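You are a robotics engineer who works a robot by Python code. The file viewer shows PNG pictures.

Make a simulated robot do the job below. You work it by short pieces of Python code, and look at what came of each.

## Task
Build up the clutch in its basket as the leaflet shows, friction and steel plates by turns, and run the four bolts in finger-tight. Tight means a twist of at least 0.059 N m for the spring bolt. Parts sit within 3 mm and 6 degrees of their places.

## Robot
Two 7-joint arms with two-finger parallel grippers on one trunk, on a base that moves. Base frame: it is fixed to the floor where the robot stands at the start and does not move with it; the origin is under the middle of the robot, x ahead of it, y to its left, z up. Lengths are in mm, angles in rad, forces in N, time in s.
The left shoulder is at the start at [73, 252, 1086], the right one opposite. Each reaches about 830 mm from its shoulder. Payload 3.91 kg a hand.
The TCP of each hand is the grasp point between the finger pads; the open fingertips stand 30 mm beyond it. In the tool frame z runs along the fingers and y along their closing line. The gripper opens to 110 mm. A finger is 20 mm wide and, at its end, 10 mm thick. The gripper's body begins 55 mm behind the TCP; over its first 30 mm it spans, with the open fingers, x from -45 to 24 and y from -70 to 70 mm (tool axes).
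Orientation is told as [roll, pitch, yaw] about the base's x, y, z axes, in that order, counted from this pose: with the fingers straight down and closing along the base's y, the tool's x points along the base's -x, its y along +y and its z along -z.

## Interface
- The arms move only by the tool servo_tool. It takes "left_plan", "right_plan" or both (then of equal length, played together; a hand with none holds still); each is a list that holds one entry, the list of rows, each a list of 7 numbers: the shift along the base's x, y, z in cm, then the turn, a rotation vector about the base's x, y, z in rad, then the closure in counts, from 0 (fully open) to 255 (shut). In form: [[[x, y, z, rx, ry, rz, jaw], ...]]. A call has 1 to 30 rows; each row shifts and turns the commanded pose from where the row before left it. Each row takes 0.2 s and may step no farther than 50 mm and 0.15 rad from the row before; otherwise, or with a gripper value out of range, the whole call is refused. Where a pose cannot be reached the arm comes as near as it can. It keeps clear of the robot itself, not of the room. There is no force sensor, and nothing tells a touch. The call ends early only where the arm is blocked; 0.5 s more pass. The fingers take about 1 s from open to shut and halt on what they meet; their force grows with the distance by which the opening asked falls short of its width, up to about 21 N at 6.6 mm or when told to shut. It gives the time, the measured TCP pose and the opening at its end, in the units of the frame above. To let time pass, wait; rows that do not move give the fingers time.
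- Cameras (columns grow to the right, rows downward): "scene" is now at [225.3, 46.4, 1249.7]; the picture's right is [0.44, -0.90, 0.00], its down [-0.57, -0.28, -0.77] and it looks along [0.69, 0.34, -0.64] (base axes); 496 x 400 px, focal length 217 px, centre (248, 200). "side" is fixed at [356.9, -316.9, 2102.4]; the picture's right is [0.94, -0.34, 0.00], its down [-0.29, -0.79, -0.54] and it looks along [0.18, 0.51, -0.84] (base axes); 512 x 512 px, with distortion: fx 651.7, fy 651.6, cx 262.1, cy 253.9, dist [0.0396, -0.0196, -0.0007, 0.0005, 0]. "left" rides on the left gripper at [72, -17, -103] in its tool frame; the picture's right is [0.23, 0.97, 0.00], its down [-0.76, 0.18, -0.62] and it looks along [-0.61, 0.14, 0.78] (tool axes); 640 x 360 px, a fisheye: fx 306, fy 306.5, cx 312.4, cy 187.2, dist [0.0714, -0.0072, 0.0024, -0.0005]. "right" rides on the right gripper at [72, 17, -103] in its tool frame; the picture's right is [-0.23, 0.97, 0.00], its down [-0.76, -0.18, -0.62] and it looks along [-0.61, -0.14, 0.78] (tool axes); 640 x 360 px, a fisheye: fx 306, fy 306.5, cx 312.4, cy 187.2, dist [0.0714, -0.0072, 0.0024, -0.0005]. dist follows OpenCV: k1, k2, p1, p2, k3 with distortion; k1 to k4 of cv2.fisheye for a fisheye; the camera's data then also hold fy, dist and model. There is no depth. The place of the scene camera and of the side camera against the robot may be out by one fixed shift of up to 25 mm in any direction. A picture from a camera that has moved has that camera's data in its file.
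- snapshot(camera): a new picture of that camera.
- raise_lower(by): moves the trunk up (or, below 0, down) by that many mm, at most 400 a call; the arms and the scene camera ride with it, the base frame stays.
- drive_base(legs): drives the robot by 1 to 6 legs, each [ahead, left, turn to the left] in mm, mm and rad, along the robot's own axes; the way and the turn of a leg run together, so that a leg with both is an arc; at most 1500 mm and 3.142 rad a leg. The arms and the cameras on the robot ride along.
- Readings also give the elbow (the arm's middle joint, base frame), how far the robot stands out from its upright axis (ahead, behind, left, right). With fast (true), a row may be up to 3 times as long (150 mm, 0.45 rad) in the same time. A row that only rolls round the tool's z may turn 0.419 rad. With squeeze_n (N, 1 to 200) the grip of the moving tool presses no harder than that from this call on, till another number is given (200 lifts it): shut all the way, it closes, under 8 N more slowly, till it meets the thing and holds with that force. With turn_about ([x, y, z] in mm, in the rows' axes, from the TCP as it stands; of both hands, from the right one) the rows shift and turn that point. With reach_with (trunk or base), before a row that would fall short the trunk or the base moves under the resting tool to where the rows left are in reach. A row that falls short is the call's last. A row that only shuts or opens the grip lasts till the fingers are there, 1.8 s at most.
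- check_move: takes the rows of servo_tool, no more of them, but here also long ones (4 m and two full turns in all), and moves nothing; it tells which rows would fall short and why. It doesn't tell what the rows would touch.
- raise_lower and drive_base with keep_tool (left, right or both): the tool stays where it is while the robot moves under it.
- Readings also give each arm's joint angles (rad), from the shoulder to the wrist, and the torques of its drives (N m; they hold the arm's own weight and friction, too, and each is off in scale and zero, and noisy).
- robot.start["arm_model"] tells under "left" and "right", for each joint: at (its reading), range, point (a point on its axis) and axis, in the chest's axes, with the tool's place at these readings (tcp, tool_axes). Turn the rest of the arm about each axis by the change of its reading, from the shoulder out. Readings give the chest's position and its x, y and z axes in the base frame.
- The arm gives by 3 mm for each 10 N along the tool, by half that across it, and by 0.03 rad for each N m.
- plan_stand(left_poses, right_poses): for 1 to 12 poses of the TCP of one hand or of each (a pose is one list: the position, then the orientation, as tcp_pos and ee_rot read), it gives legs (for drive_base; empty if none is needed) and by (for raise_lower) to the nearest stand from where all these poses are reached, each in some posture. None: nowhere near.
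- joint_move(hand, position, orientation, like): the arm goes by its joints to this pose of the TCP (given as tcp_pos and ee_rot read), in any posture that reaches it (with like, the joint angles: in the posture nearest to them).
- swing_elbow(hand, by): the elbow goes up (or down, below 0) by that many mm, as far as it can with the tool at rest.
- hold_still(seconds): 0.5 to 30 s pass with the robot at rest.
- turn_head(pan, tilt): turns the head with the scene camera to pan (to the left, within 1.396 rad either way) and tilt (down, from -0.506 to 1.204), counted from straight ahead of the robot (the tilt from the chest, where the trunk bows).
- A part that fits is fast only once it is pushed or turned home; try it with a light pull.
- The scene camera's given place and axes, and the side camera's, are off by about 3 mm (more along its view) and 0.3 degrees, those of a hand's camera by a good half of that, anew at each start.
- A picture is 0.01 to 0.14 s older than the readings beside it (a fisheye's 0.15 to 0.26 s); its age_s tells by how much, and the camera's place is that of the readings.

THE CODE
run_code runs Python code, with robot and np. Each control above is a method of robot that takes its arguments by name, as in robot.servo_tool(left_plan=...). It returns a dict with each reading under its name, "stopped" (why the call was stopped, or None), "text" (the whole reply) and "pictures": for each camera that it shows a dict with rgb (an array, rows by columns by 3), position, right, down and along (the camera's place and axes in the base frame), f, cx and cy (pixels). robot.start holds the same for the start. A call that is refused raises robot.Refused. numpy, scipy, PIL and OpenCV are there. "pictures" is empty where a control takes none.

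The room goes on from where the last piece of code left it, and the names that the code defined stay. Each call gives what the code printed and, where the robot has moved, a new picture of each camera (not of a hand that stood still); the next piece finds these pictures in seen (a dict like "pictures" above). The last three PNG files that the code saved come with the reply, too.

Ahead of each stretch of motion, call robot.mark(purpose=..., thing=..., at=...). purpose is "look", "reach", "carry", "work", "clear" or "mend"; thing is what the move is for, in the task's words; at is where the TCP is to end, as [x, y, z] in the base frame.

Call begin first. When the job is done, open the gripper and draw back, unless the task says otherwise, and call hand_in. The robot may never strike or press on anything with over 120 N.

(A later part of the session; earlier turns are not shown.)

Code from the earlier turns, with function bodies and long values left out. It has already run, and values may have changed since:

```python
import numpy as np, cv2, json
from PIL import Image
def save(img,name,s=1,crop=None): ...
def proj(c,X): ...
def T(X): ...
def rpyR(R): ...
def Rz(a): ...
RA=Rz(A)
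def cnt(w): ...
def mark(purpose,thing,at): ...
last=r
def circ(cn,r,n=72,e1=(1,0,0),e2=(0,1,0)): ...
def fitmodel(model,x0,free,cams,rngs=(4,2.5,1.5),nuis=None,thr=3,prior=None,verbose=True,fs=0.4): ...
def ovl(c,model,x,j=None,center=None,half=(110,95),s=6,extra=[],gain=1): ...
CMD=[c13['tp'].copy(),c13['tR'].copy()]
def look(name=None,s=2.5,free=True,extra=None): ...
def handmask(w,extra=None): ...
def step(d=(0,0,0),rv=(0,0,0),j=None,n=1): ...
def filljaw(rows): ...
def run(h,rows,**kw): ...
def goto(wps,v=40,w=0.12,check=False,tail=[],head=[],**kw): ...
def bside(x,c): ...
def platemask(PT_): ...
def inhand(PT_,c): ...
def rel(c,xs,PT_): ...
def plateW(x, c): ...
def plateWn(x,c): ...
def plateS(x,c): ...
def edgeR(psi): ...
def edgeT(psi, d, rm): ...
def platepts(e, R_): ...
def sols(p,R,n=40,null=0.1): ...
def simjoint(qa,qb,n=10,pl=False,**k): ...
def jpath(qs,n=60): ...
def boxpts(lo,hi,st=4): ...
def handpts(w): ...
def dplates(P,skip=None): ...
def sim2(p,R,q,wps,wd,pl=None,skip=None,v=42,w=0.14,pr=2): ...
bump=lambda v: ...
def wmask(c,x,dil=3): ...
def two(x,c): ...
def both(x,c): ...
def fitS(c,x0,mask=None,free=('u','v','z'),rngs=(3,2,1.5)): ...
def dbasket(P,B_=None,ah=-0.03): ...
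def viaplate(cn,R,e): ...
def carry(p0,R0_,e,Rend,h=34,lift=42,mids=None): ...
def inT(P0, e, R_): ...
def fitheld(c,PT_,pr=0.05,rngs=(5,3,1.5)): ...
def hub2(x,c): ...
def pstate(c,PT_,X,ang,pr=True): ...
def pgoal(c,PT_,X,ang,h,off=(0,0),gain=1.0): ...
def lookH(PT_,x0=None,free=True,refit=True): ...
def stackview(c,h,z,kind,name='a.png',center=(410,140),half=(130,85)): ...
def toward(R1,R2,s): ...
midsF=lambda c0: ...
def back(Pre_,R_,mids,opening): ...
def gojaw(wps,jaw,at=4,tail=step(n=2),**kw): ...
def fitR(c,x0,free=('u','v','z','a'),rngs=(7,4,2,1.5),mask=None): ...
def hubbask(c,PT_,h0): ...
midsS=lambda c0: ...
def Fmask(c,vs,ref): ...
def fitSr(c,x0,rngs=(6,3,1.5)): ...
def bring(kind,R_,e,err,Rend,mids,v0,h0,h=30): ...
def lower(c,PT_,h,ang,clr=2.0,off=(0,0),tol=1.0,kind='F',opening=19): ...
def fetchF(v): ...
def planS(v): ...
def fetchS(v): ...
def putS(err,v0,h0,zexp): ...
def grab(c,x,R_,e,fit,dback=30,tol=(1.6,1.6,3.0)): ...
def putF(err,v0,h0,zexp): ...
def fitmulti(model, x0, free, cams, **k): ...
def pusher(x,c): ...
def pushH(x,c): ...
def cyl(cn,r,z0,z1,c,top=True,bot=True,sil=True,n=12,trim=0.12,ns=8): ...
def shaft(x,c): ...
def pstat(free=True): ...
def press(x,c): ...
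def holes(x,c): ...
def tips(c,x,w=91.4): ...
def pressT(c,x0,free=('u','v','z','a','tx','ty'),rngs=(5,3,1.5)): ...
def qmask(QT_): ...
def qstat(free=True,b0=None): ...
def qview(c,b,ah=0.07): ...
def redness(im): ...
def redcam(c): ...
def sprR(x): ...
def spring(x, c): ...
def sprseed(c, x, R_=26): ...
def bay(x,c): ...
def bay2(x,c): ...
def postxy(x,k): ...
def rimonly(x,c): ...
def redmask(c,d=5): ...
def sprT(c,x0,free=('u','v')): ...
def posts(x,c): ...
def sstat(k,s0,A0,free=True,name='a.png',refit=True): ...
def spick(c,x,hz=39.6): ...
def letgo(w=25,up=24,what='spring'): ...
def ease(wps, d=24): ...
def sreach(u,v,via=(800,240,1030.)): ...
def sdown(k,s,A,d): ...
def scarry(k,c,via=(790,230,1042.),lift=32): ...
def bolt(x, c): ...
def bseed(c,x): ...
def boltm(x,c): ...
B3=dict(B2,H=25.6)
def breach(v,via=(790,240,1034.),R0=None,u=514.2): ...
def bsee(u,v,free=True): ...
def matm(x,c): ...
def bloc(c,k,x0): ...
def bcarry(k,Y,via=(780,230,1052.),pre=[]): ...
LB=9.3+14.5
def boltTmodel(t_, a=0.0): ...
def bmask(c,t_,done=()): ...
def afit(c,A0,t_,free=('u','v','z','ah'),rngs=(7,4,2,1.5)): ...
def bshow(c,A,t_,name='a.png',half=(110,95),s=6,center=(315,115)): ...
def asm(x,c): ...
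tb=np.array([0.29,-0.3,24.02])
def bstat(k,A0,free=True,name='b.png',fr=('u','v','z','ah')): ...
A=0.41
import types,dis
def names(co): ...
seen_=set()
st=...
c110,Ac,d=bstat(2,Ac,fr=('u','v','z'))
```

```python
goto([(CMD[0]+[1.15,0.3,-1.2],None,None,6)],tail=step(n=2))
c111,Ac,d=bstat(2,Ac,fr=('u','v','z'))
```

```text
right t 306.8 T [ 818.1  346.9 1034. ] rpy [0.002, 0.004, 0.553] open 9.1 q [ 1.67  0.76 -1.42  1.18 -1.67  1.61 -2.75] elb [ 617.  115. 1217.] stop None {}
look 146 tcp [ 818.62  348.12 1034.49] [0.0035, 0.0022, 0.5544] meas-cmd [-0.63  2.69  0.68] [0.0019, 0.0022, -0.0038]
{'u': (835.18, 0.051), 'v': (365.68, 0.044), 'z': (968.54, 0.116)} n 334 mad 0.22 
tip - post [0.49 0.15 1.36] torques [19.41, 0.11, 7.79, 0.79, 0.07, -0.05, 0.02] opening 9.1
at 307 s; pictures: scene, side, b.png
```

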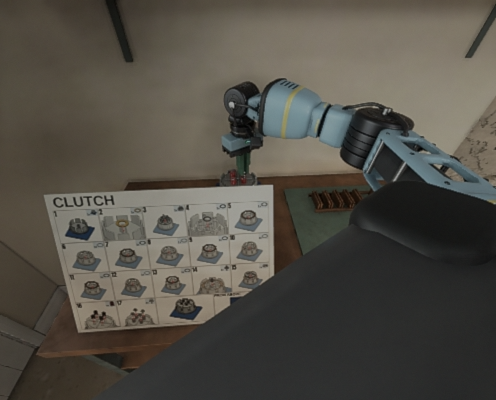

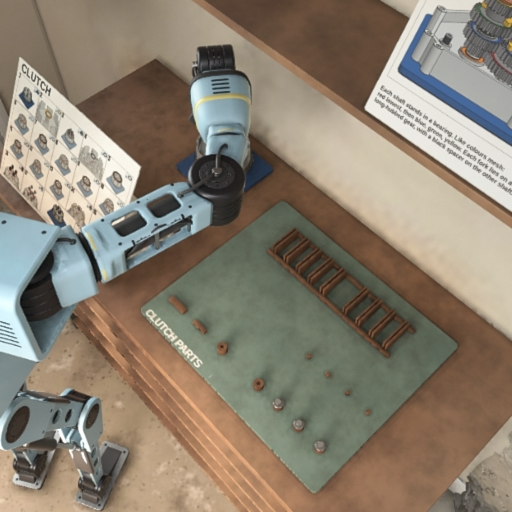

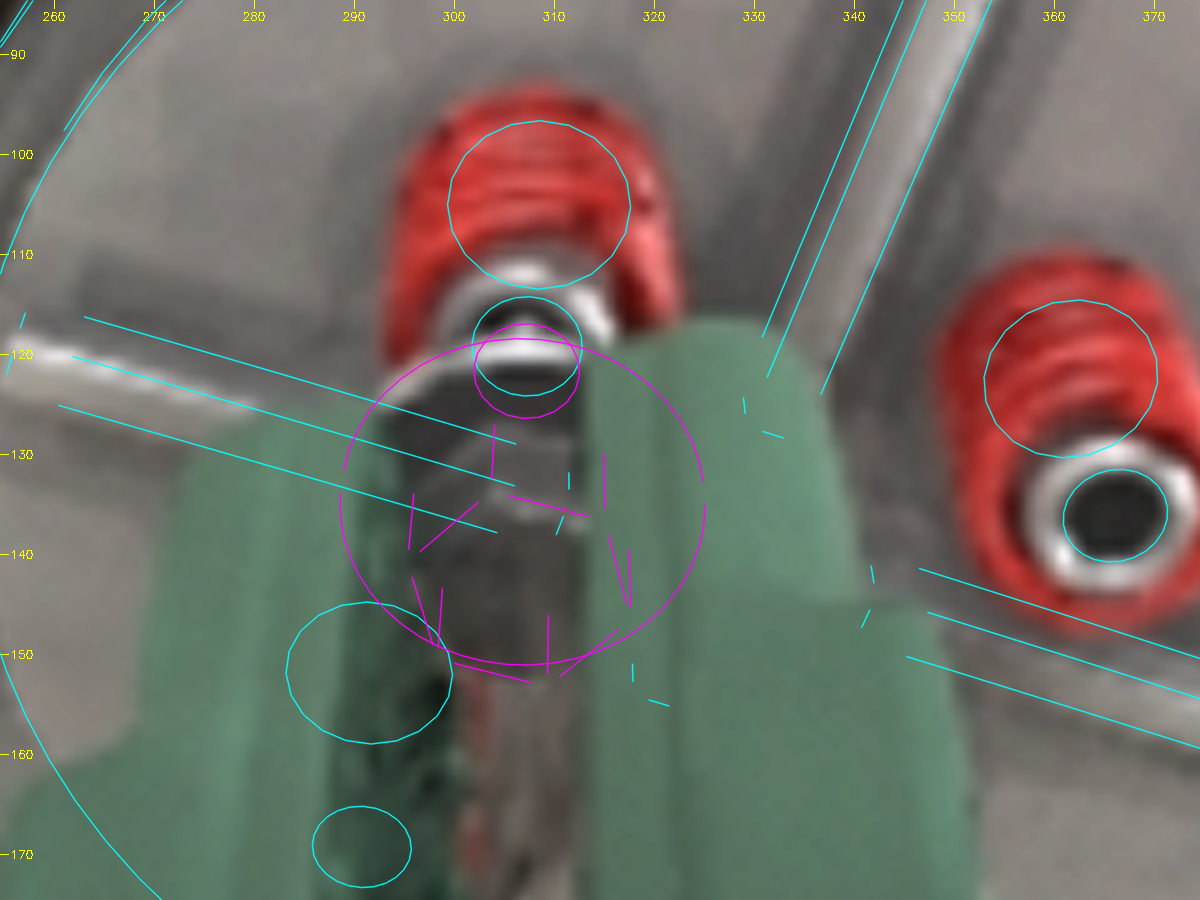

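```python
goto([(CMD[0]+[-0.4,-0.1,-4.5],None,None,2.3)],tail=step(n=2))
c112,Ac,d=bstat(2,Ac,free=False,fr=('u','v','z'))
```

```text
right t 307.9 T [ 817.6  345.5 1030.5] rpy [0.002, 0.001, 0.553] open 9.1 q [ 1.67  0.76 -1.42  1.19 -1.67  1.6  -2.75] elb [ 614.  113. 1213.] stop None {}
look 147 tcp [ 817.77  345.78 1028.91] [0.005, 0.0015, 0.5556] meas-cmd [-0.92 -0.22 -0.56] [0.0032, 0.0019, -0.0018]
{'u': (835.02, 0.052), 'v': (364.32, 0.043), 'z': (967.75, 0.112)} n 327 mad 0.22 
tip - post [-0.21 -0.75 -3.42] torques [18.72, 1.14, 7.86, 0.32, 0.04, 0.36, -0.02] opening 9.1
at 308 s; pictures: scene, right, side, b.png
```

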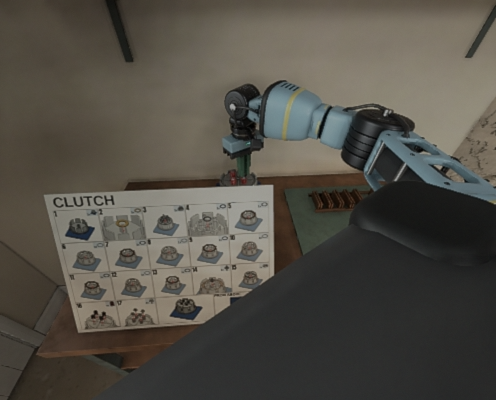

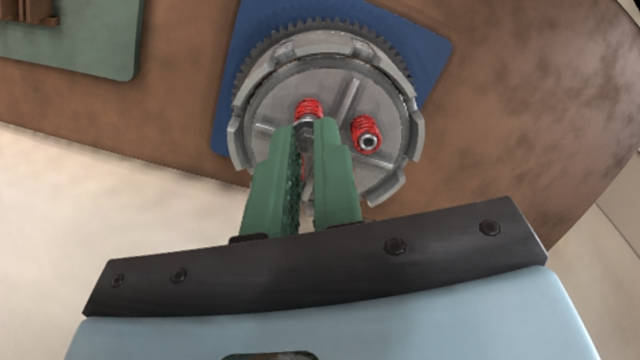

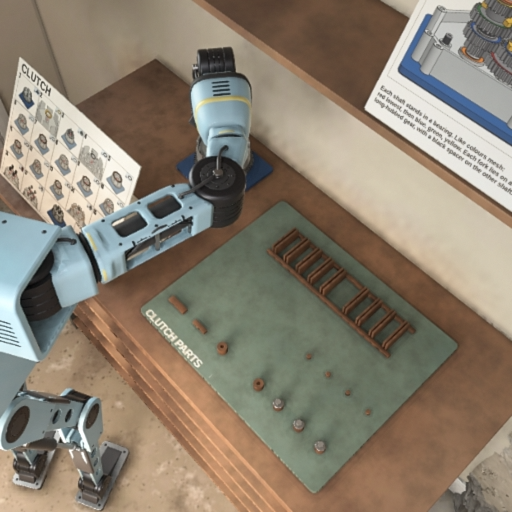

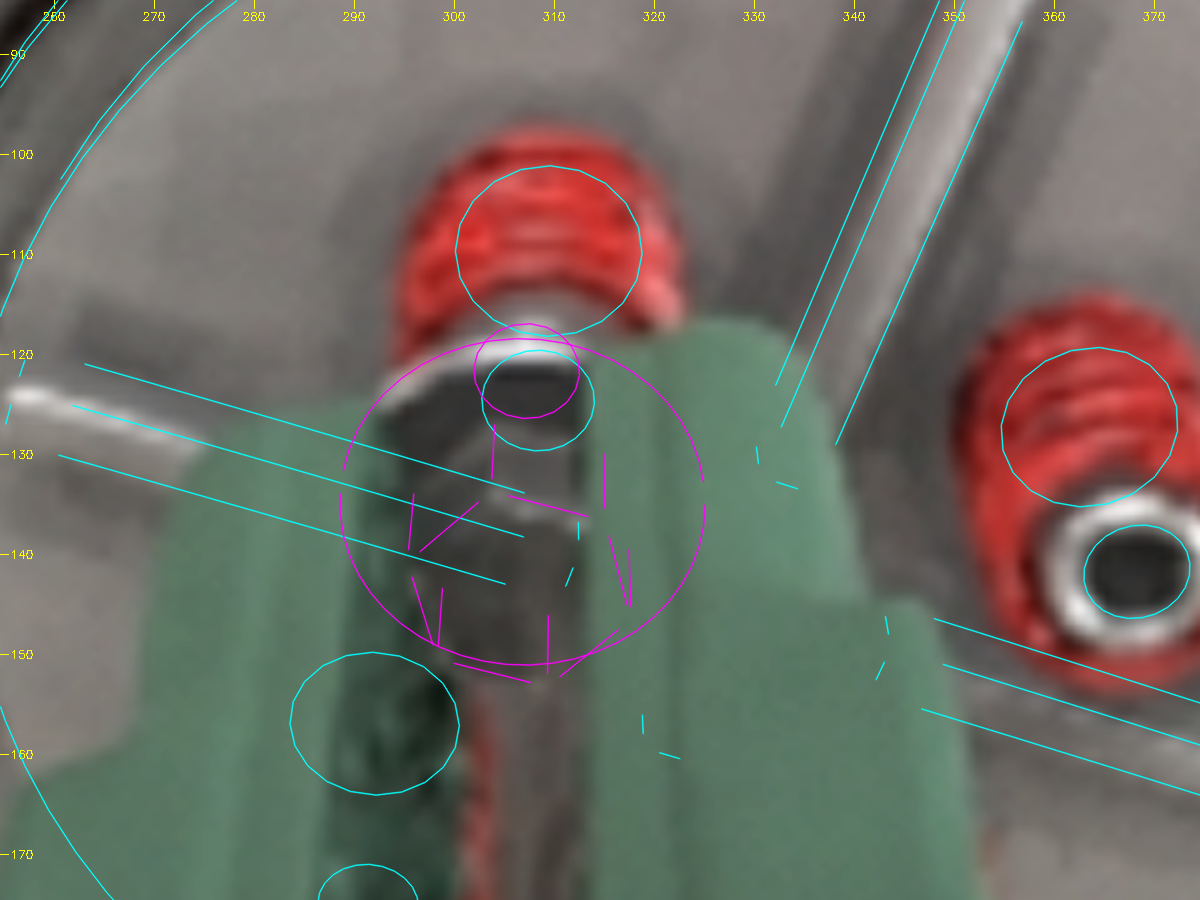

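```python
goto([(CMD[0]+[0.1,0.6,-4.5],None,None,2.3)],tail=step(n=2))
c113,Ac,d=bstat(2,Ac,free=False,fr=('u','v','z'))
```

```text
right t 308.7 T [ 817.5  343.8 1025. ] rpy [0.0, 0.003, 0.553] open 9.1 q [ 1.66  0.76 -1.42  1.19 -1.68  1.59 -2.75] elb [ 614.  113. 1214.] stop None {}
look 148 tcp [ 817.98  344.66 1026.32] [0.0019, 0.0034, 0.5539] meas-cmd [-0.81 -1.94  1.35] [-0.0005, 0.0019, -0.0035]
{'u': (835.21, 0.053), 'v': (363.2, 0.045), 'z': (969.09, 0.113)} n 315 mad 0.23 
tip - post [-0.19 -0.92 -7.35] torques [18.93, 1.13, 8.72, 0.76, -0.05, -0.13, 0.04] opening 9.1
at 309 s; pictures: scene, right, side, b.png
```

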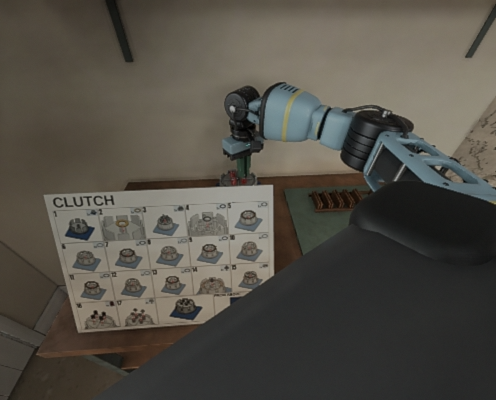

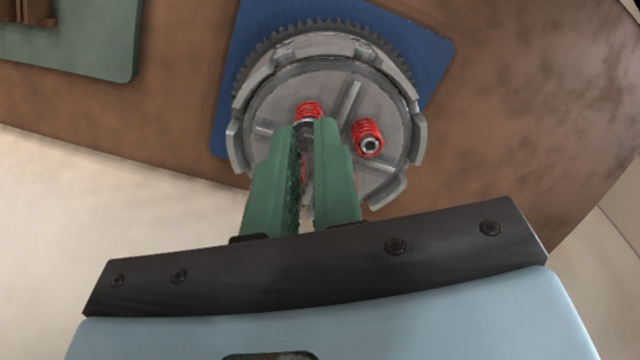

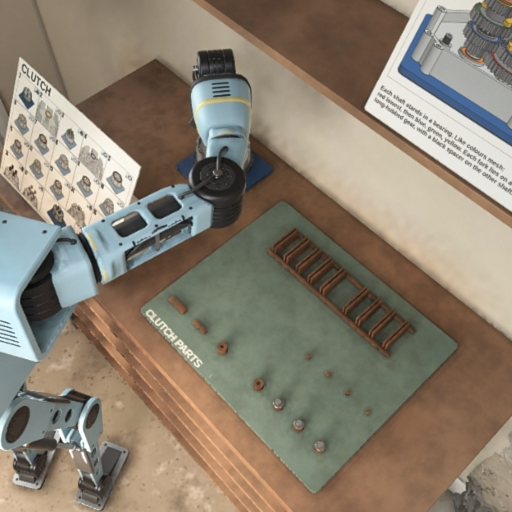

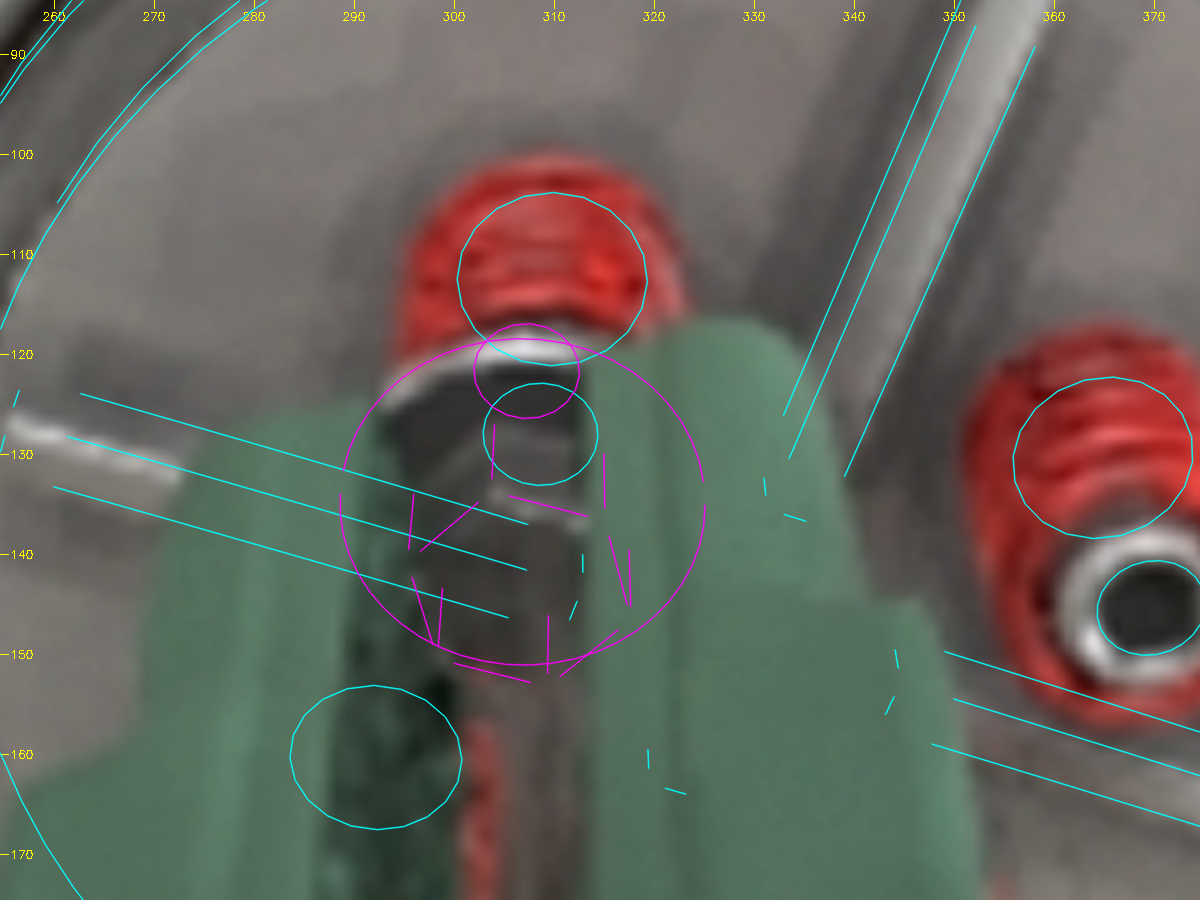

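```python
goto([(CMD[0]+[0.0,0.3,-4.5],None,None,2.3)],tail=step(n=2))
c114,Ac,d=bstat(2,Ac,free=False,fr=('u','v','z'))
```

```text
right t 309.6 T [ 817.5  343.5 1024.8] rpy [0.003, 0.003, 0.552] open 9.1 q [ 1.66  0.76 -1.42  1.18 -1.68  1.59 -2.75] elb [ 616.  116. 1212.] stop None {}
look 149 tcp [ 817.98  344.41 1026.15] [0.0038, 0.0026, 0.5537] meas-cmd [-0.81 -2.49  5.68] [0.0015, 0.0022, -0.0037]
{'u': (835.13, 0.061), 'v': (363.01, 0.054), 'z': (969.52, 0.137)} n 322 mad 0.45 
tip - post [-0.13 -0.88 -7.95] torques [16.14, 0.32, 6.05, 0.31, -0.28, -0.41, 0.06] opening 9.1
at 310 s; pictures: scene, side, b.png
```

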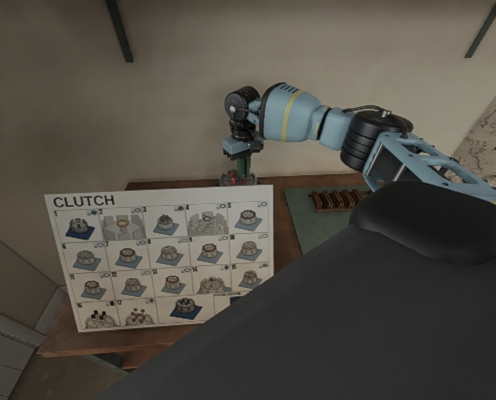

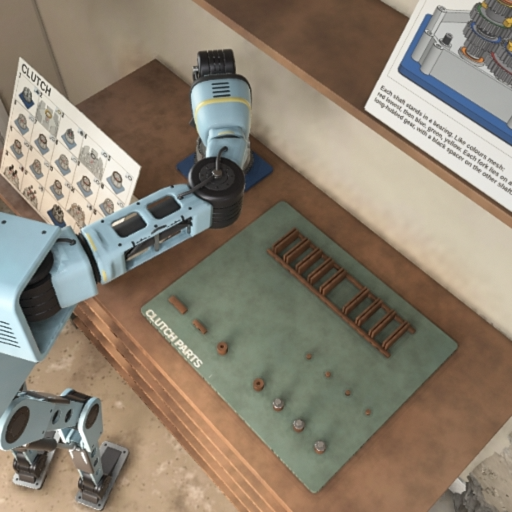

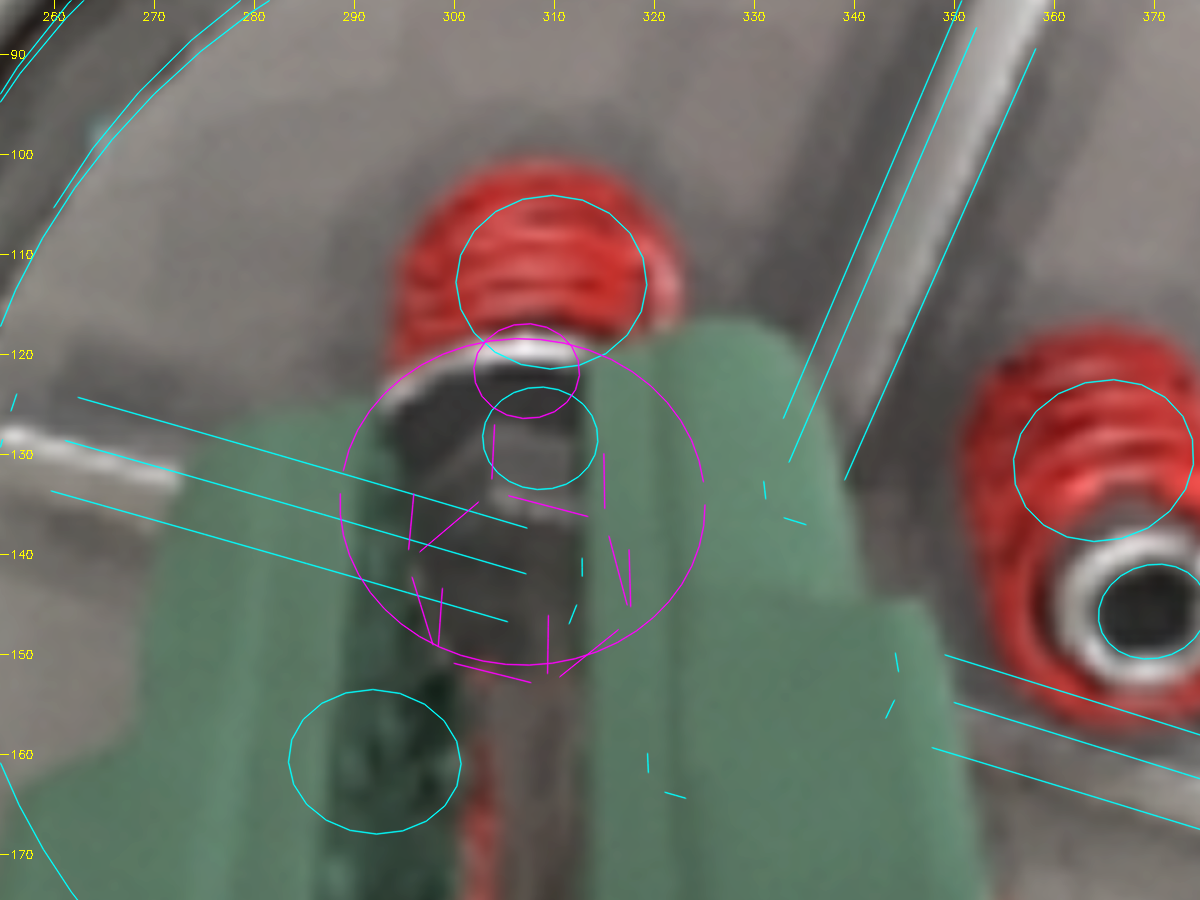

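```python
def roll(a,j=None,mx=0.41):
    n=int(np.ceil(abs(a)/mx)); return step((0,0,0),(0,0,a),j=j,n=n)
rows=filljaw(roll(-5*np.pi/3))
print(robot.check_move(right_plan=[rows])['text'])
mark('work','spring bolt',c114['tp'])
run('right',rows+step(n=1))
c115,Ac,d=bstat(2,Ac,free=False,fr=('u','v','z','ah'))
bshow(c115,Ac,tb)
```

```text
every row is in reach
right t 312.6 T [ 816.7  345.8 1024.2] rpy [-0.001, 0.001, 1.605] open 9.1 q [ 1.56  0.74 -1.26  1.18 -1.78  1.66  2.47] elb [ 612.  114. 1193.] stop None {}
look 150 tcp [ 817.55  344.55 1024.28] [0.001, 0.0, 1.6084] meas-cmd [-1.24 -2.35  3.81] [0.0015, -0.0003, 0.0038]
{'u': (835.67, 0.047), 'v': (362.85, 0.061), 'z': (968.54, 0.133), 'ah': (-0.021, 0.003)} n 295 mad 0.39 
tip - post [ 0.19 -1.28 -8.84] torques [15.69, 0.83, 6.53, 0.44, -0.14, -0.58, 0.0] opening 9.1
at 313 s; pictures: scene, right, side, b.png, a.png
```

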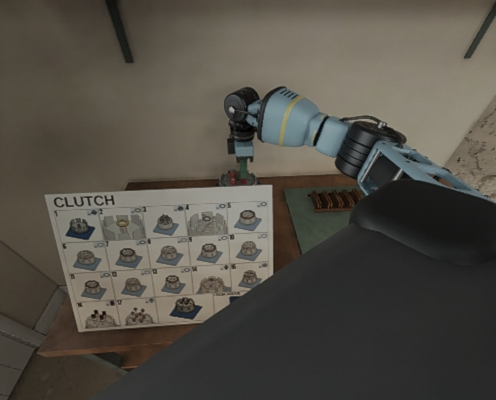

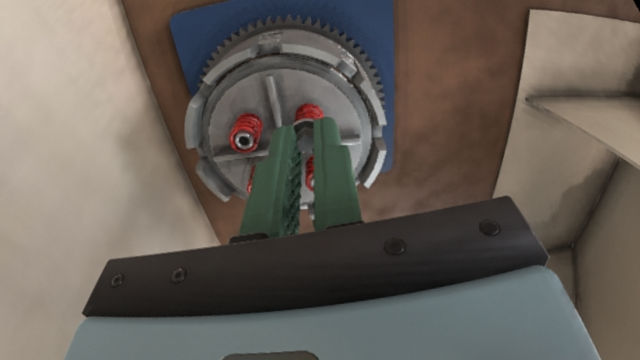

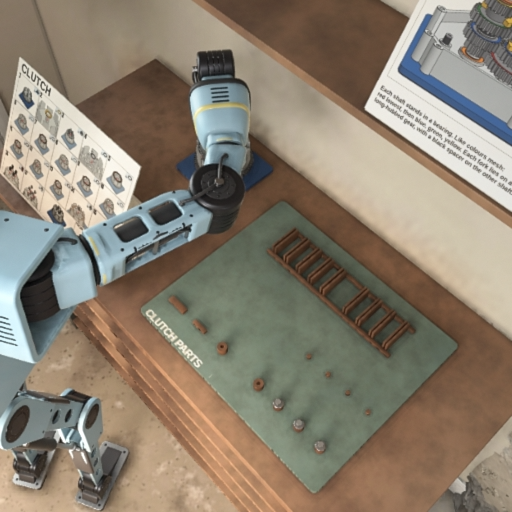

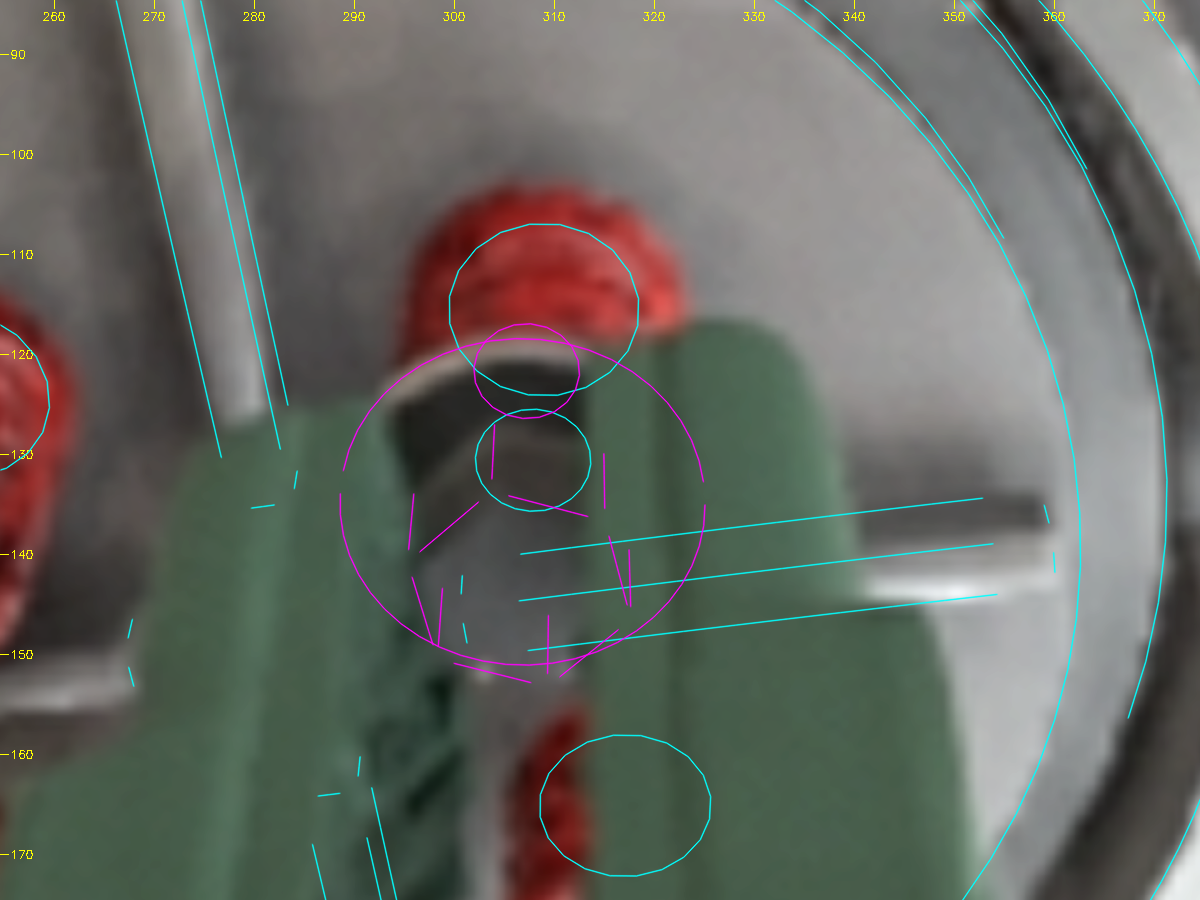

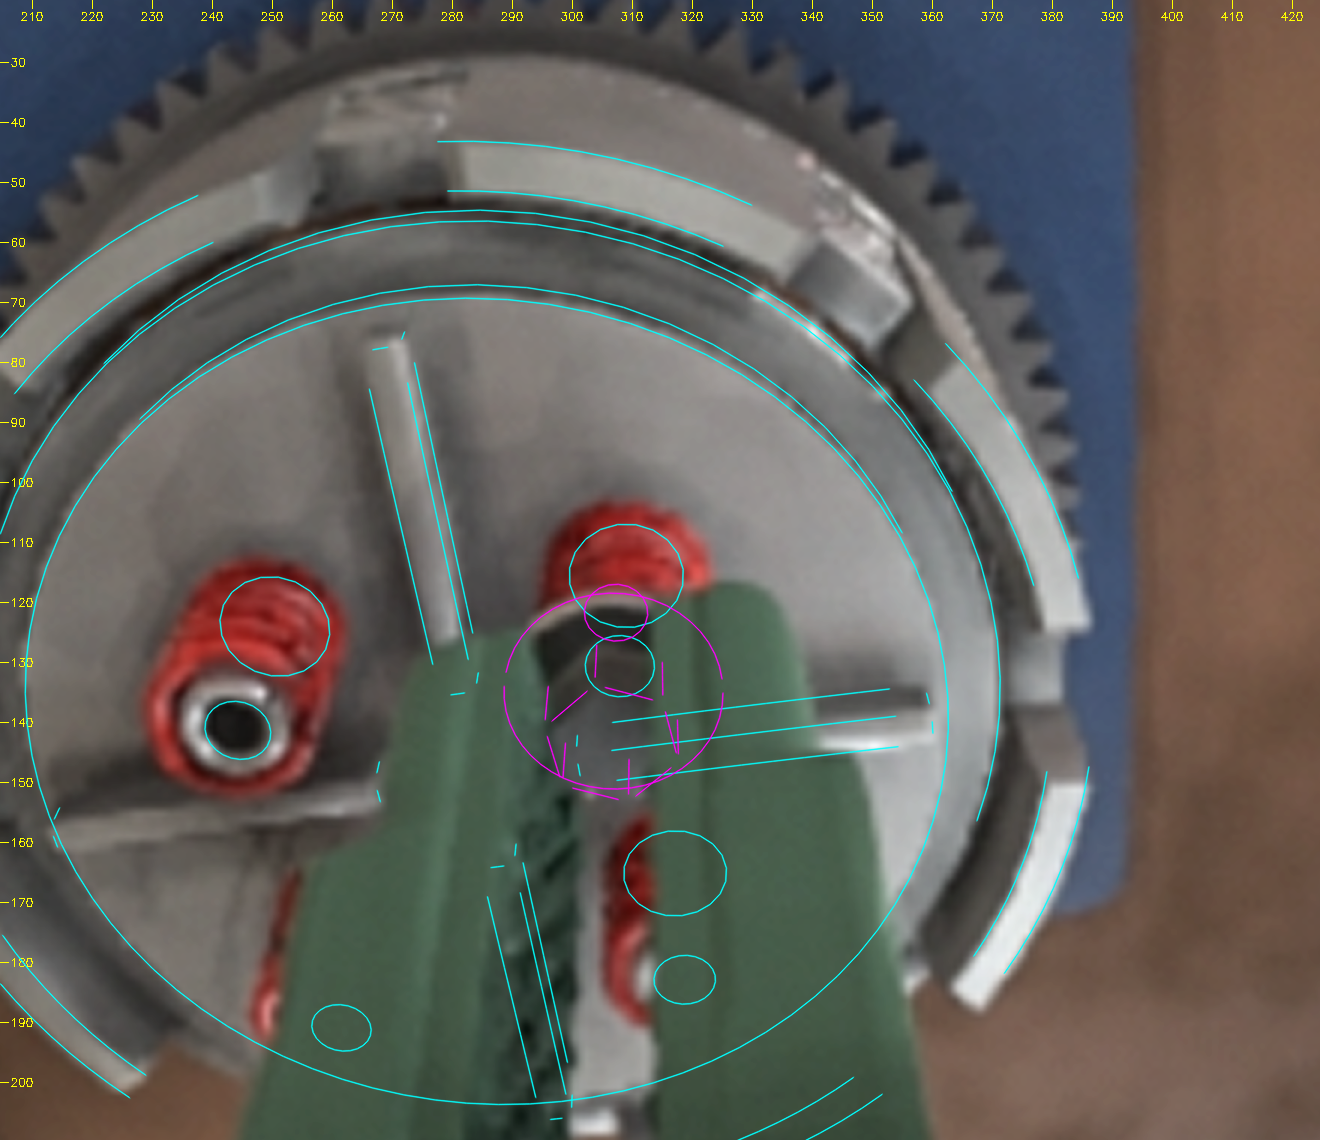

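```python
ST=5*np.pi/3
run('right',step((0,0,3.2),j=255)+step(j=cnt(22))+roll(ST,j=cnt(22))+step(n=1,j=cnt(22)))
c116=c=look(free=False)
save(c['rgb'][30:210,210:420],'a.png',7)
```

```text
right t 316.4 T [ 818.1  345.  1024. ] rpy [0.003, 0.004, 0.562] open 22.0 q [ 1.64  0.75 -1.41  1.17 -1.69  1.59 -2.77] elb [ 614.  112. 1209.] stop None {}
look 151 tcp [ 818.35  345.1  1023.71] [0.0039, 0.0046, 0.5638] meas-cmd [-0.44 -1.8   0.04] [0.0006, 0.0039, 0.0064]
at 316 s; pictures: scene, right, side, a.png
```

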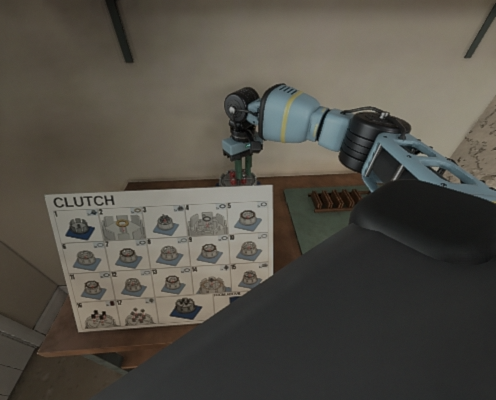

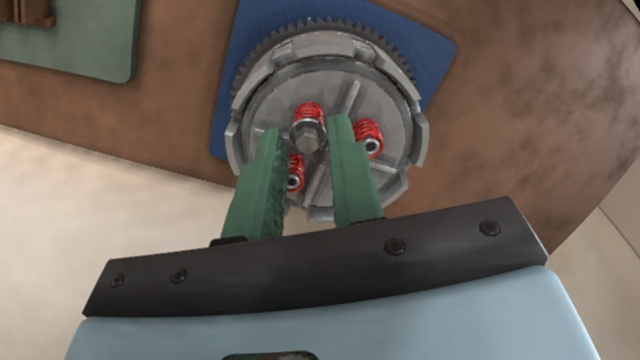

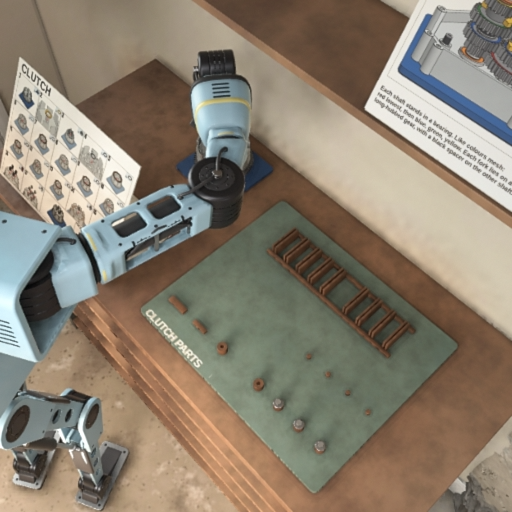

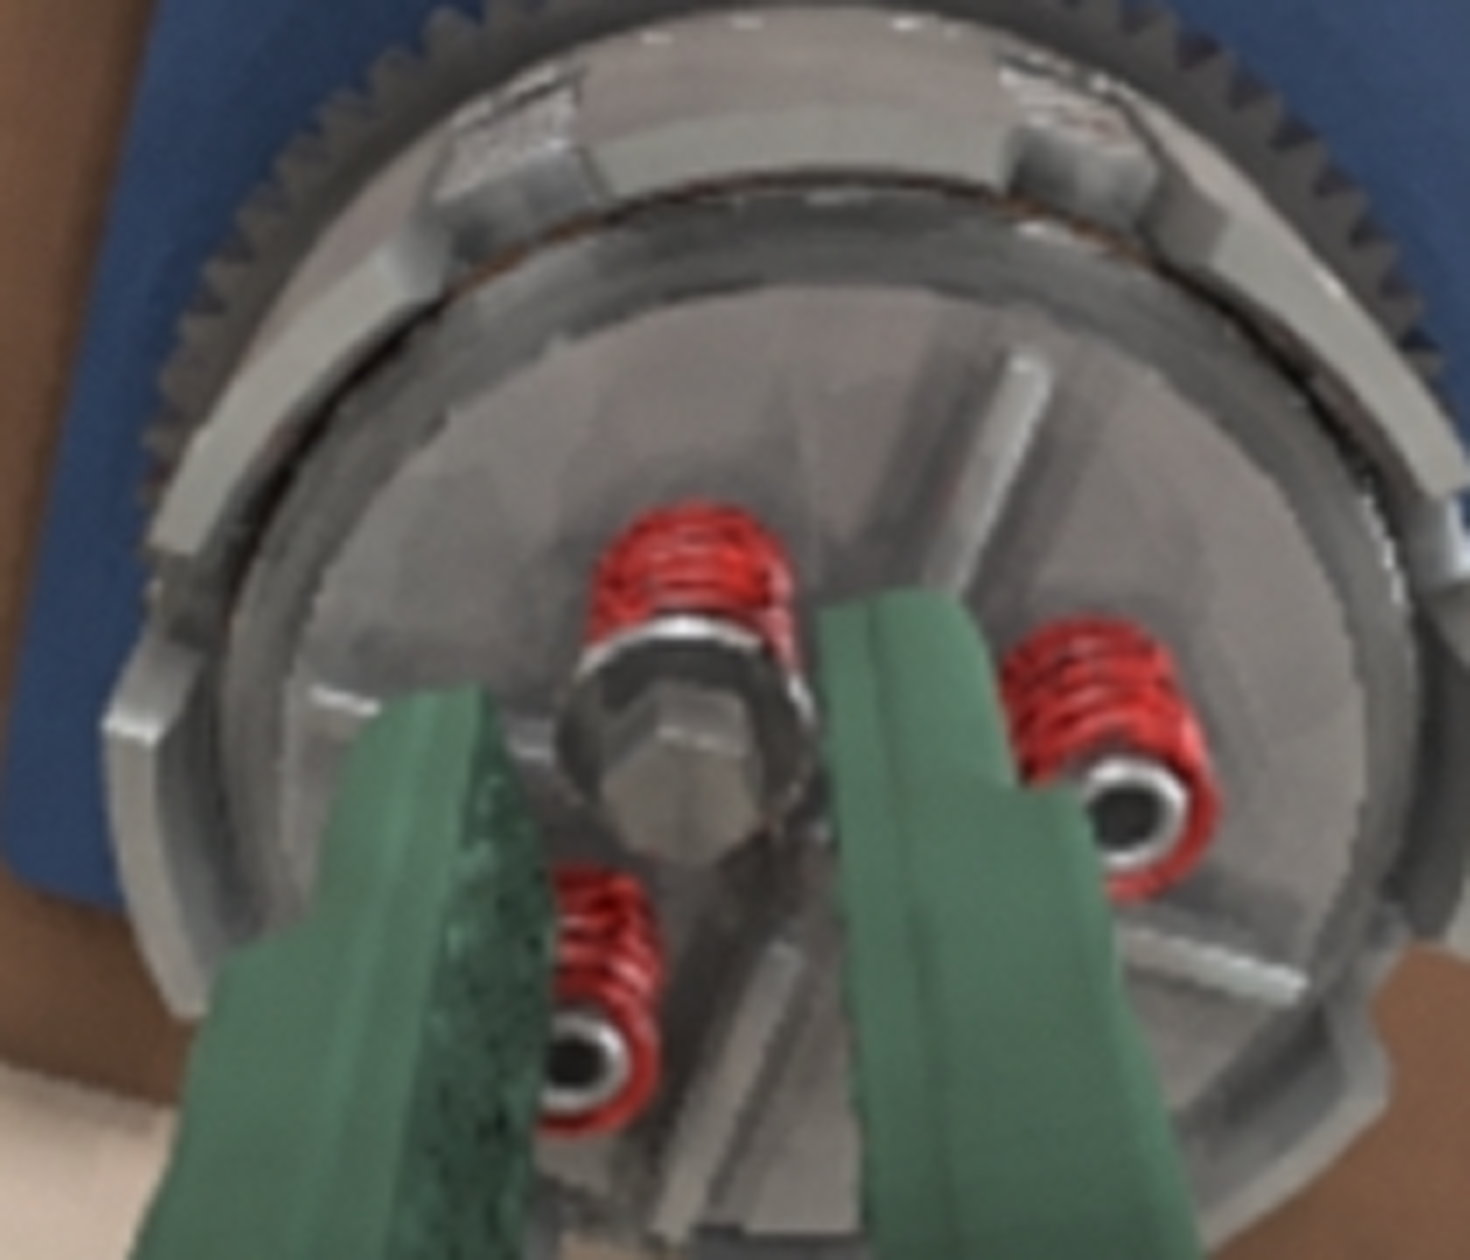

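```python
DONE={}   # post -> height of the head top over the post top
def hullmask(c,P,d=3):
    h=np.zeros((360,640),np.uint8); cv2.fillConvexPoly(h,cv2.convexHull(proj(c,P).round().astype(np.int32)),1); return cv2.dilate(h,np.ones((d,d),np.uint8))
def headpts(p,rr=9.6): return np.vstack([circ(np.array(p)+[0,0,-z],r,20) for z,r in((0,6.2),(7.5,rr),(9.3,rr))])
def tfit(c,k,A0,hgt,a0=None,name='b.png',quiet=True):
    base=np.maximum(handmask(c['open']),cv2.dilate((redcam(c)['rgb'][...,0]>150).astype(np.uint8),np.ones((3,3),np.uint8)))
    c['mask']=base; A1=fitmodel(asm,dict(A0),['u','v','z'],[c],rngs=(6,3),thr=2,verbose=False)
    m=base.copy(); hs=dict(DONE); hs[k]=hgt
    for j,h in hs.items(): m=np.maximum(m,hullmask(c,headpts(postxy(A1,j)+[0,0,h])))
    c['mask']=m; A1['skip']=tuple(hs)
    A1=fitmodel(asm,A1,['u','v','z','ah','pu','pv','pa','bu','bv'],[c],rngs=(3,2,1.5),thr=2,verbose=not quiet,prior={'pu':(0,0.5),'pv':(0,0.5),'pa':(0,0.025),'bu':(0,0.7),'bv':(0,0.7)})
    pt=postxy(A1,k); c['mask']=handmask(c['open'])
    yaw=rpyR(c['tR'])[2]; a0=yaw+np.pi/2 if a0 is None else a0
    x=dict(B3,u=pt[0],v=pt[1],z=pt[2]+hgt,a=a0,hold=0)
    x=fitmodel(bolt,x,['z','a','u','v'],[c],rngs=(3,2,1.5),thr=1.5,verbose=not quiet,prior={'u':(pt[0],0.12),'v':(pt[1],0.12)})
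    t_=c['tR'].T@(np.array([x[k_] for k_ in 'uvz'])-c['tp']); da=(x['a']-yaw-np.pi/2+np.pi/6)%(np.pi/3)-np.pi/6
    print('head over post %.2f, off axis %s | in tool %s flats %.3f | hub yaw %.3f plate yaw %.3f hub-basket %s plate z %.2f'%(x['z']-pt[2],np.round([x['u']-pt[0],x['v']-pt[1]],2),t_.round(2),da,A1['ah'],A1['ah']+A1['pa'],np.round([-A1['bu'],-A1['bv']],2),-A1['hz']),last['right_joint torques'])
    if name: Image.fromarray(ovl(c,lambda x_,c_: asm(A1,c_)+bolt(x,c_),x,center=(315,135),half=(70,55),s=8,gain=1.3)).save(name)
    return A1,x,t_,da
At,xb,t_,da=tfit(c116,2,dict(Ac,ah=0.0,pa=-0.02),15.0,quiet=False)
```

```text
{'u': (834.56, 0.15), 'v': (363.41, 0.118), 'z': (969.19, 0.113), 'ah': (0.041, 0.005), 'pu': (0.162, 0.152), 'pv': (0.012, 0.127), 'pa': (-0.027, 0.005), 'bu': (0.479, 0.155), 'bv': (-0.046, 0.127)} n 309 mad 0.19 
{'z': (1001.42, 0.355), 'a': (2.191, 0.025), 'u': (817.77, 0.167), 'v': (344.86, 0.079)} n 91 mad 0.62 
head over post 15.47, off axis [ 0.14 -0.16] | in tool [ 0.52  0.02 22.3 ] flats 0.057 | hub yaw 0.041 plate yaw 0.014 hub-basket [-0.48  0.05] plate z -3.25 [19.51, -0.5, 8.06, 0.47, 0.14, 0.08, -0.05]
at 316 s; pictures: b.png
```

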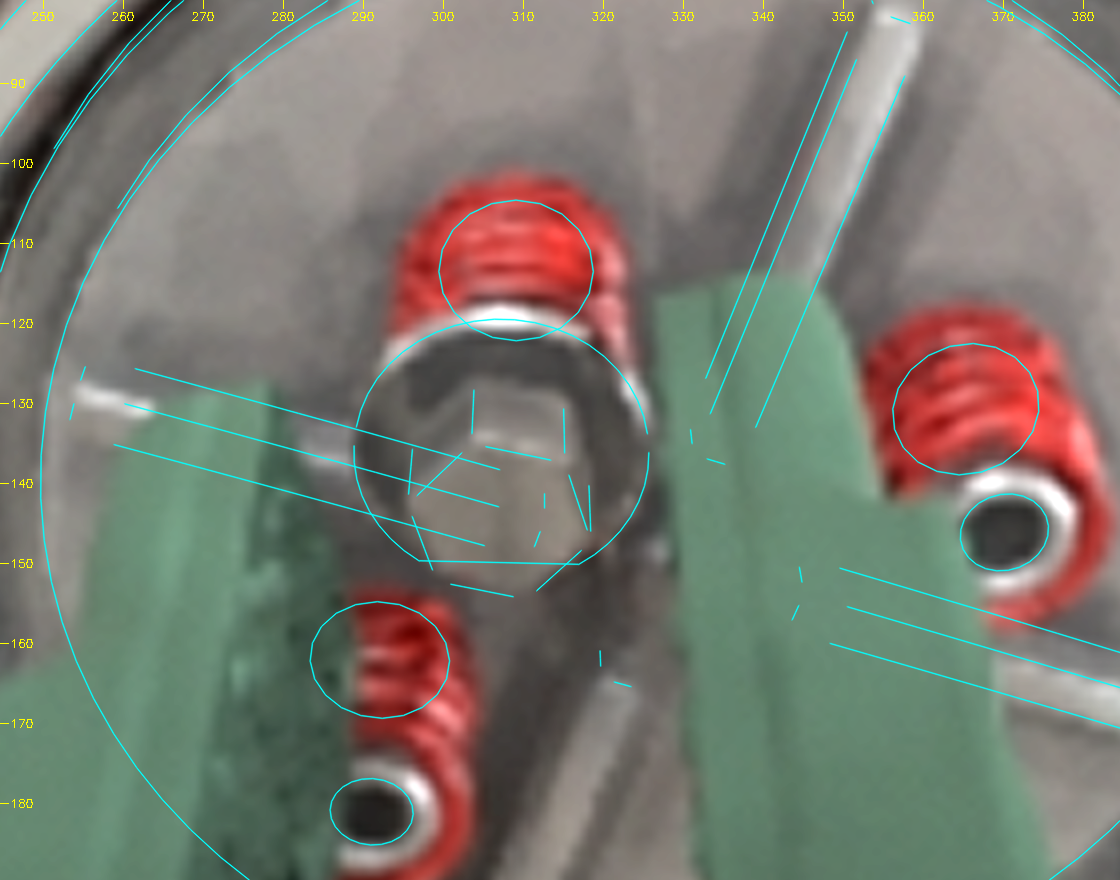

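```python
def stroke(sh=(0,0,0),a=ST):
    rows=(step(sh,j=cnt(22)) if np.any(sh) else [])+step(j=255)+roll(-a,j=255)
    run('right',rows); print('   opening',last['right_opening'],'torques',last['right_joint torques'])
def rewind(a=ST):
    run('right',step(j=cnt(22))+roll(a,j=cnt(22))+step(n=1,j=cnt(22)))
stroke((-0.8,0.4,1.0))
c117=look(free=False)
At1,xb1,t1,da=tfit(c117,2,At,14.2,name='a.png')
if abs(last['right_opening']-9.1)<0.4:
    rewind(); c118=look(free=False); At,xb,t_,da=tfit(c118,2,At1,14.0)
```

```text
right t 320.1 T [ 818.5  345.3 1025.4] rpy [-0.0, 0.007, 1.605] open 9.1 q [ 1.56  0.74 -1.26  1.18 -1.79  1.67  2.47] elb [ 614.  118. 1194.] stop None {}
   opening 9.1 torques [20.16, 1.91, 9.18, 1.63, 0.19, -0.26, 0.12]
look 152 tcp [ 817.43  344.45 1023.12] [0.0008, 0.0079, 1.6092] meas-cmd [-0.56 -2.85 -1.55] [-0.0063, -0.0008, 0.0045]
head over post 14.64, off axis [-0.01  0.01] | in tool [-0.74  0.   23.91] flats -0.056 | hub yaw 0.017 plate yaw -0.006 hub-basket [0.07 0.48] plate z -3.25 [20.16, 1.91, 9.18, 1.63, 0.19, -0.26, 0.12]
right t 323.7 T [ 819.4  346.5 1024.7] rpy [-0.001, 0.002, 0.558] open 22.0 q [ 1.66  0.76 -1.43  1.19 -1.67  1.59 -2.75] elb [ 617.  115. 1214.] stop None {}
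look 153 tcp [ 816.88  345.06 1025.6 ] [-0.0015, 0.0017, 0.5611] meas-cmd [-1.11 -2.24  0.93] [-0.0025, -0.0014, 0.0037]
head over post 14.63, off axis [ 0.13 -0.14] | in tool [ 0.34 -0.48 25.23] flats 0.019 | hub yaw 0.021 plate yaw -0.007 hub-basket [-0.55  0.25] plate z -3.25 [17.87, 1.05, 8.48, 0.65, 0.19, -0.1, 0.04]
at 324 s; pictures: scene, side, a.png, b.png
```

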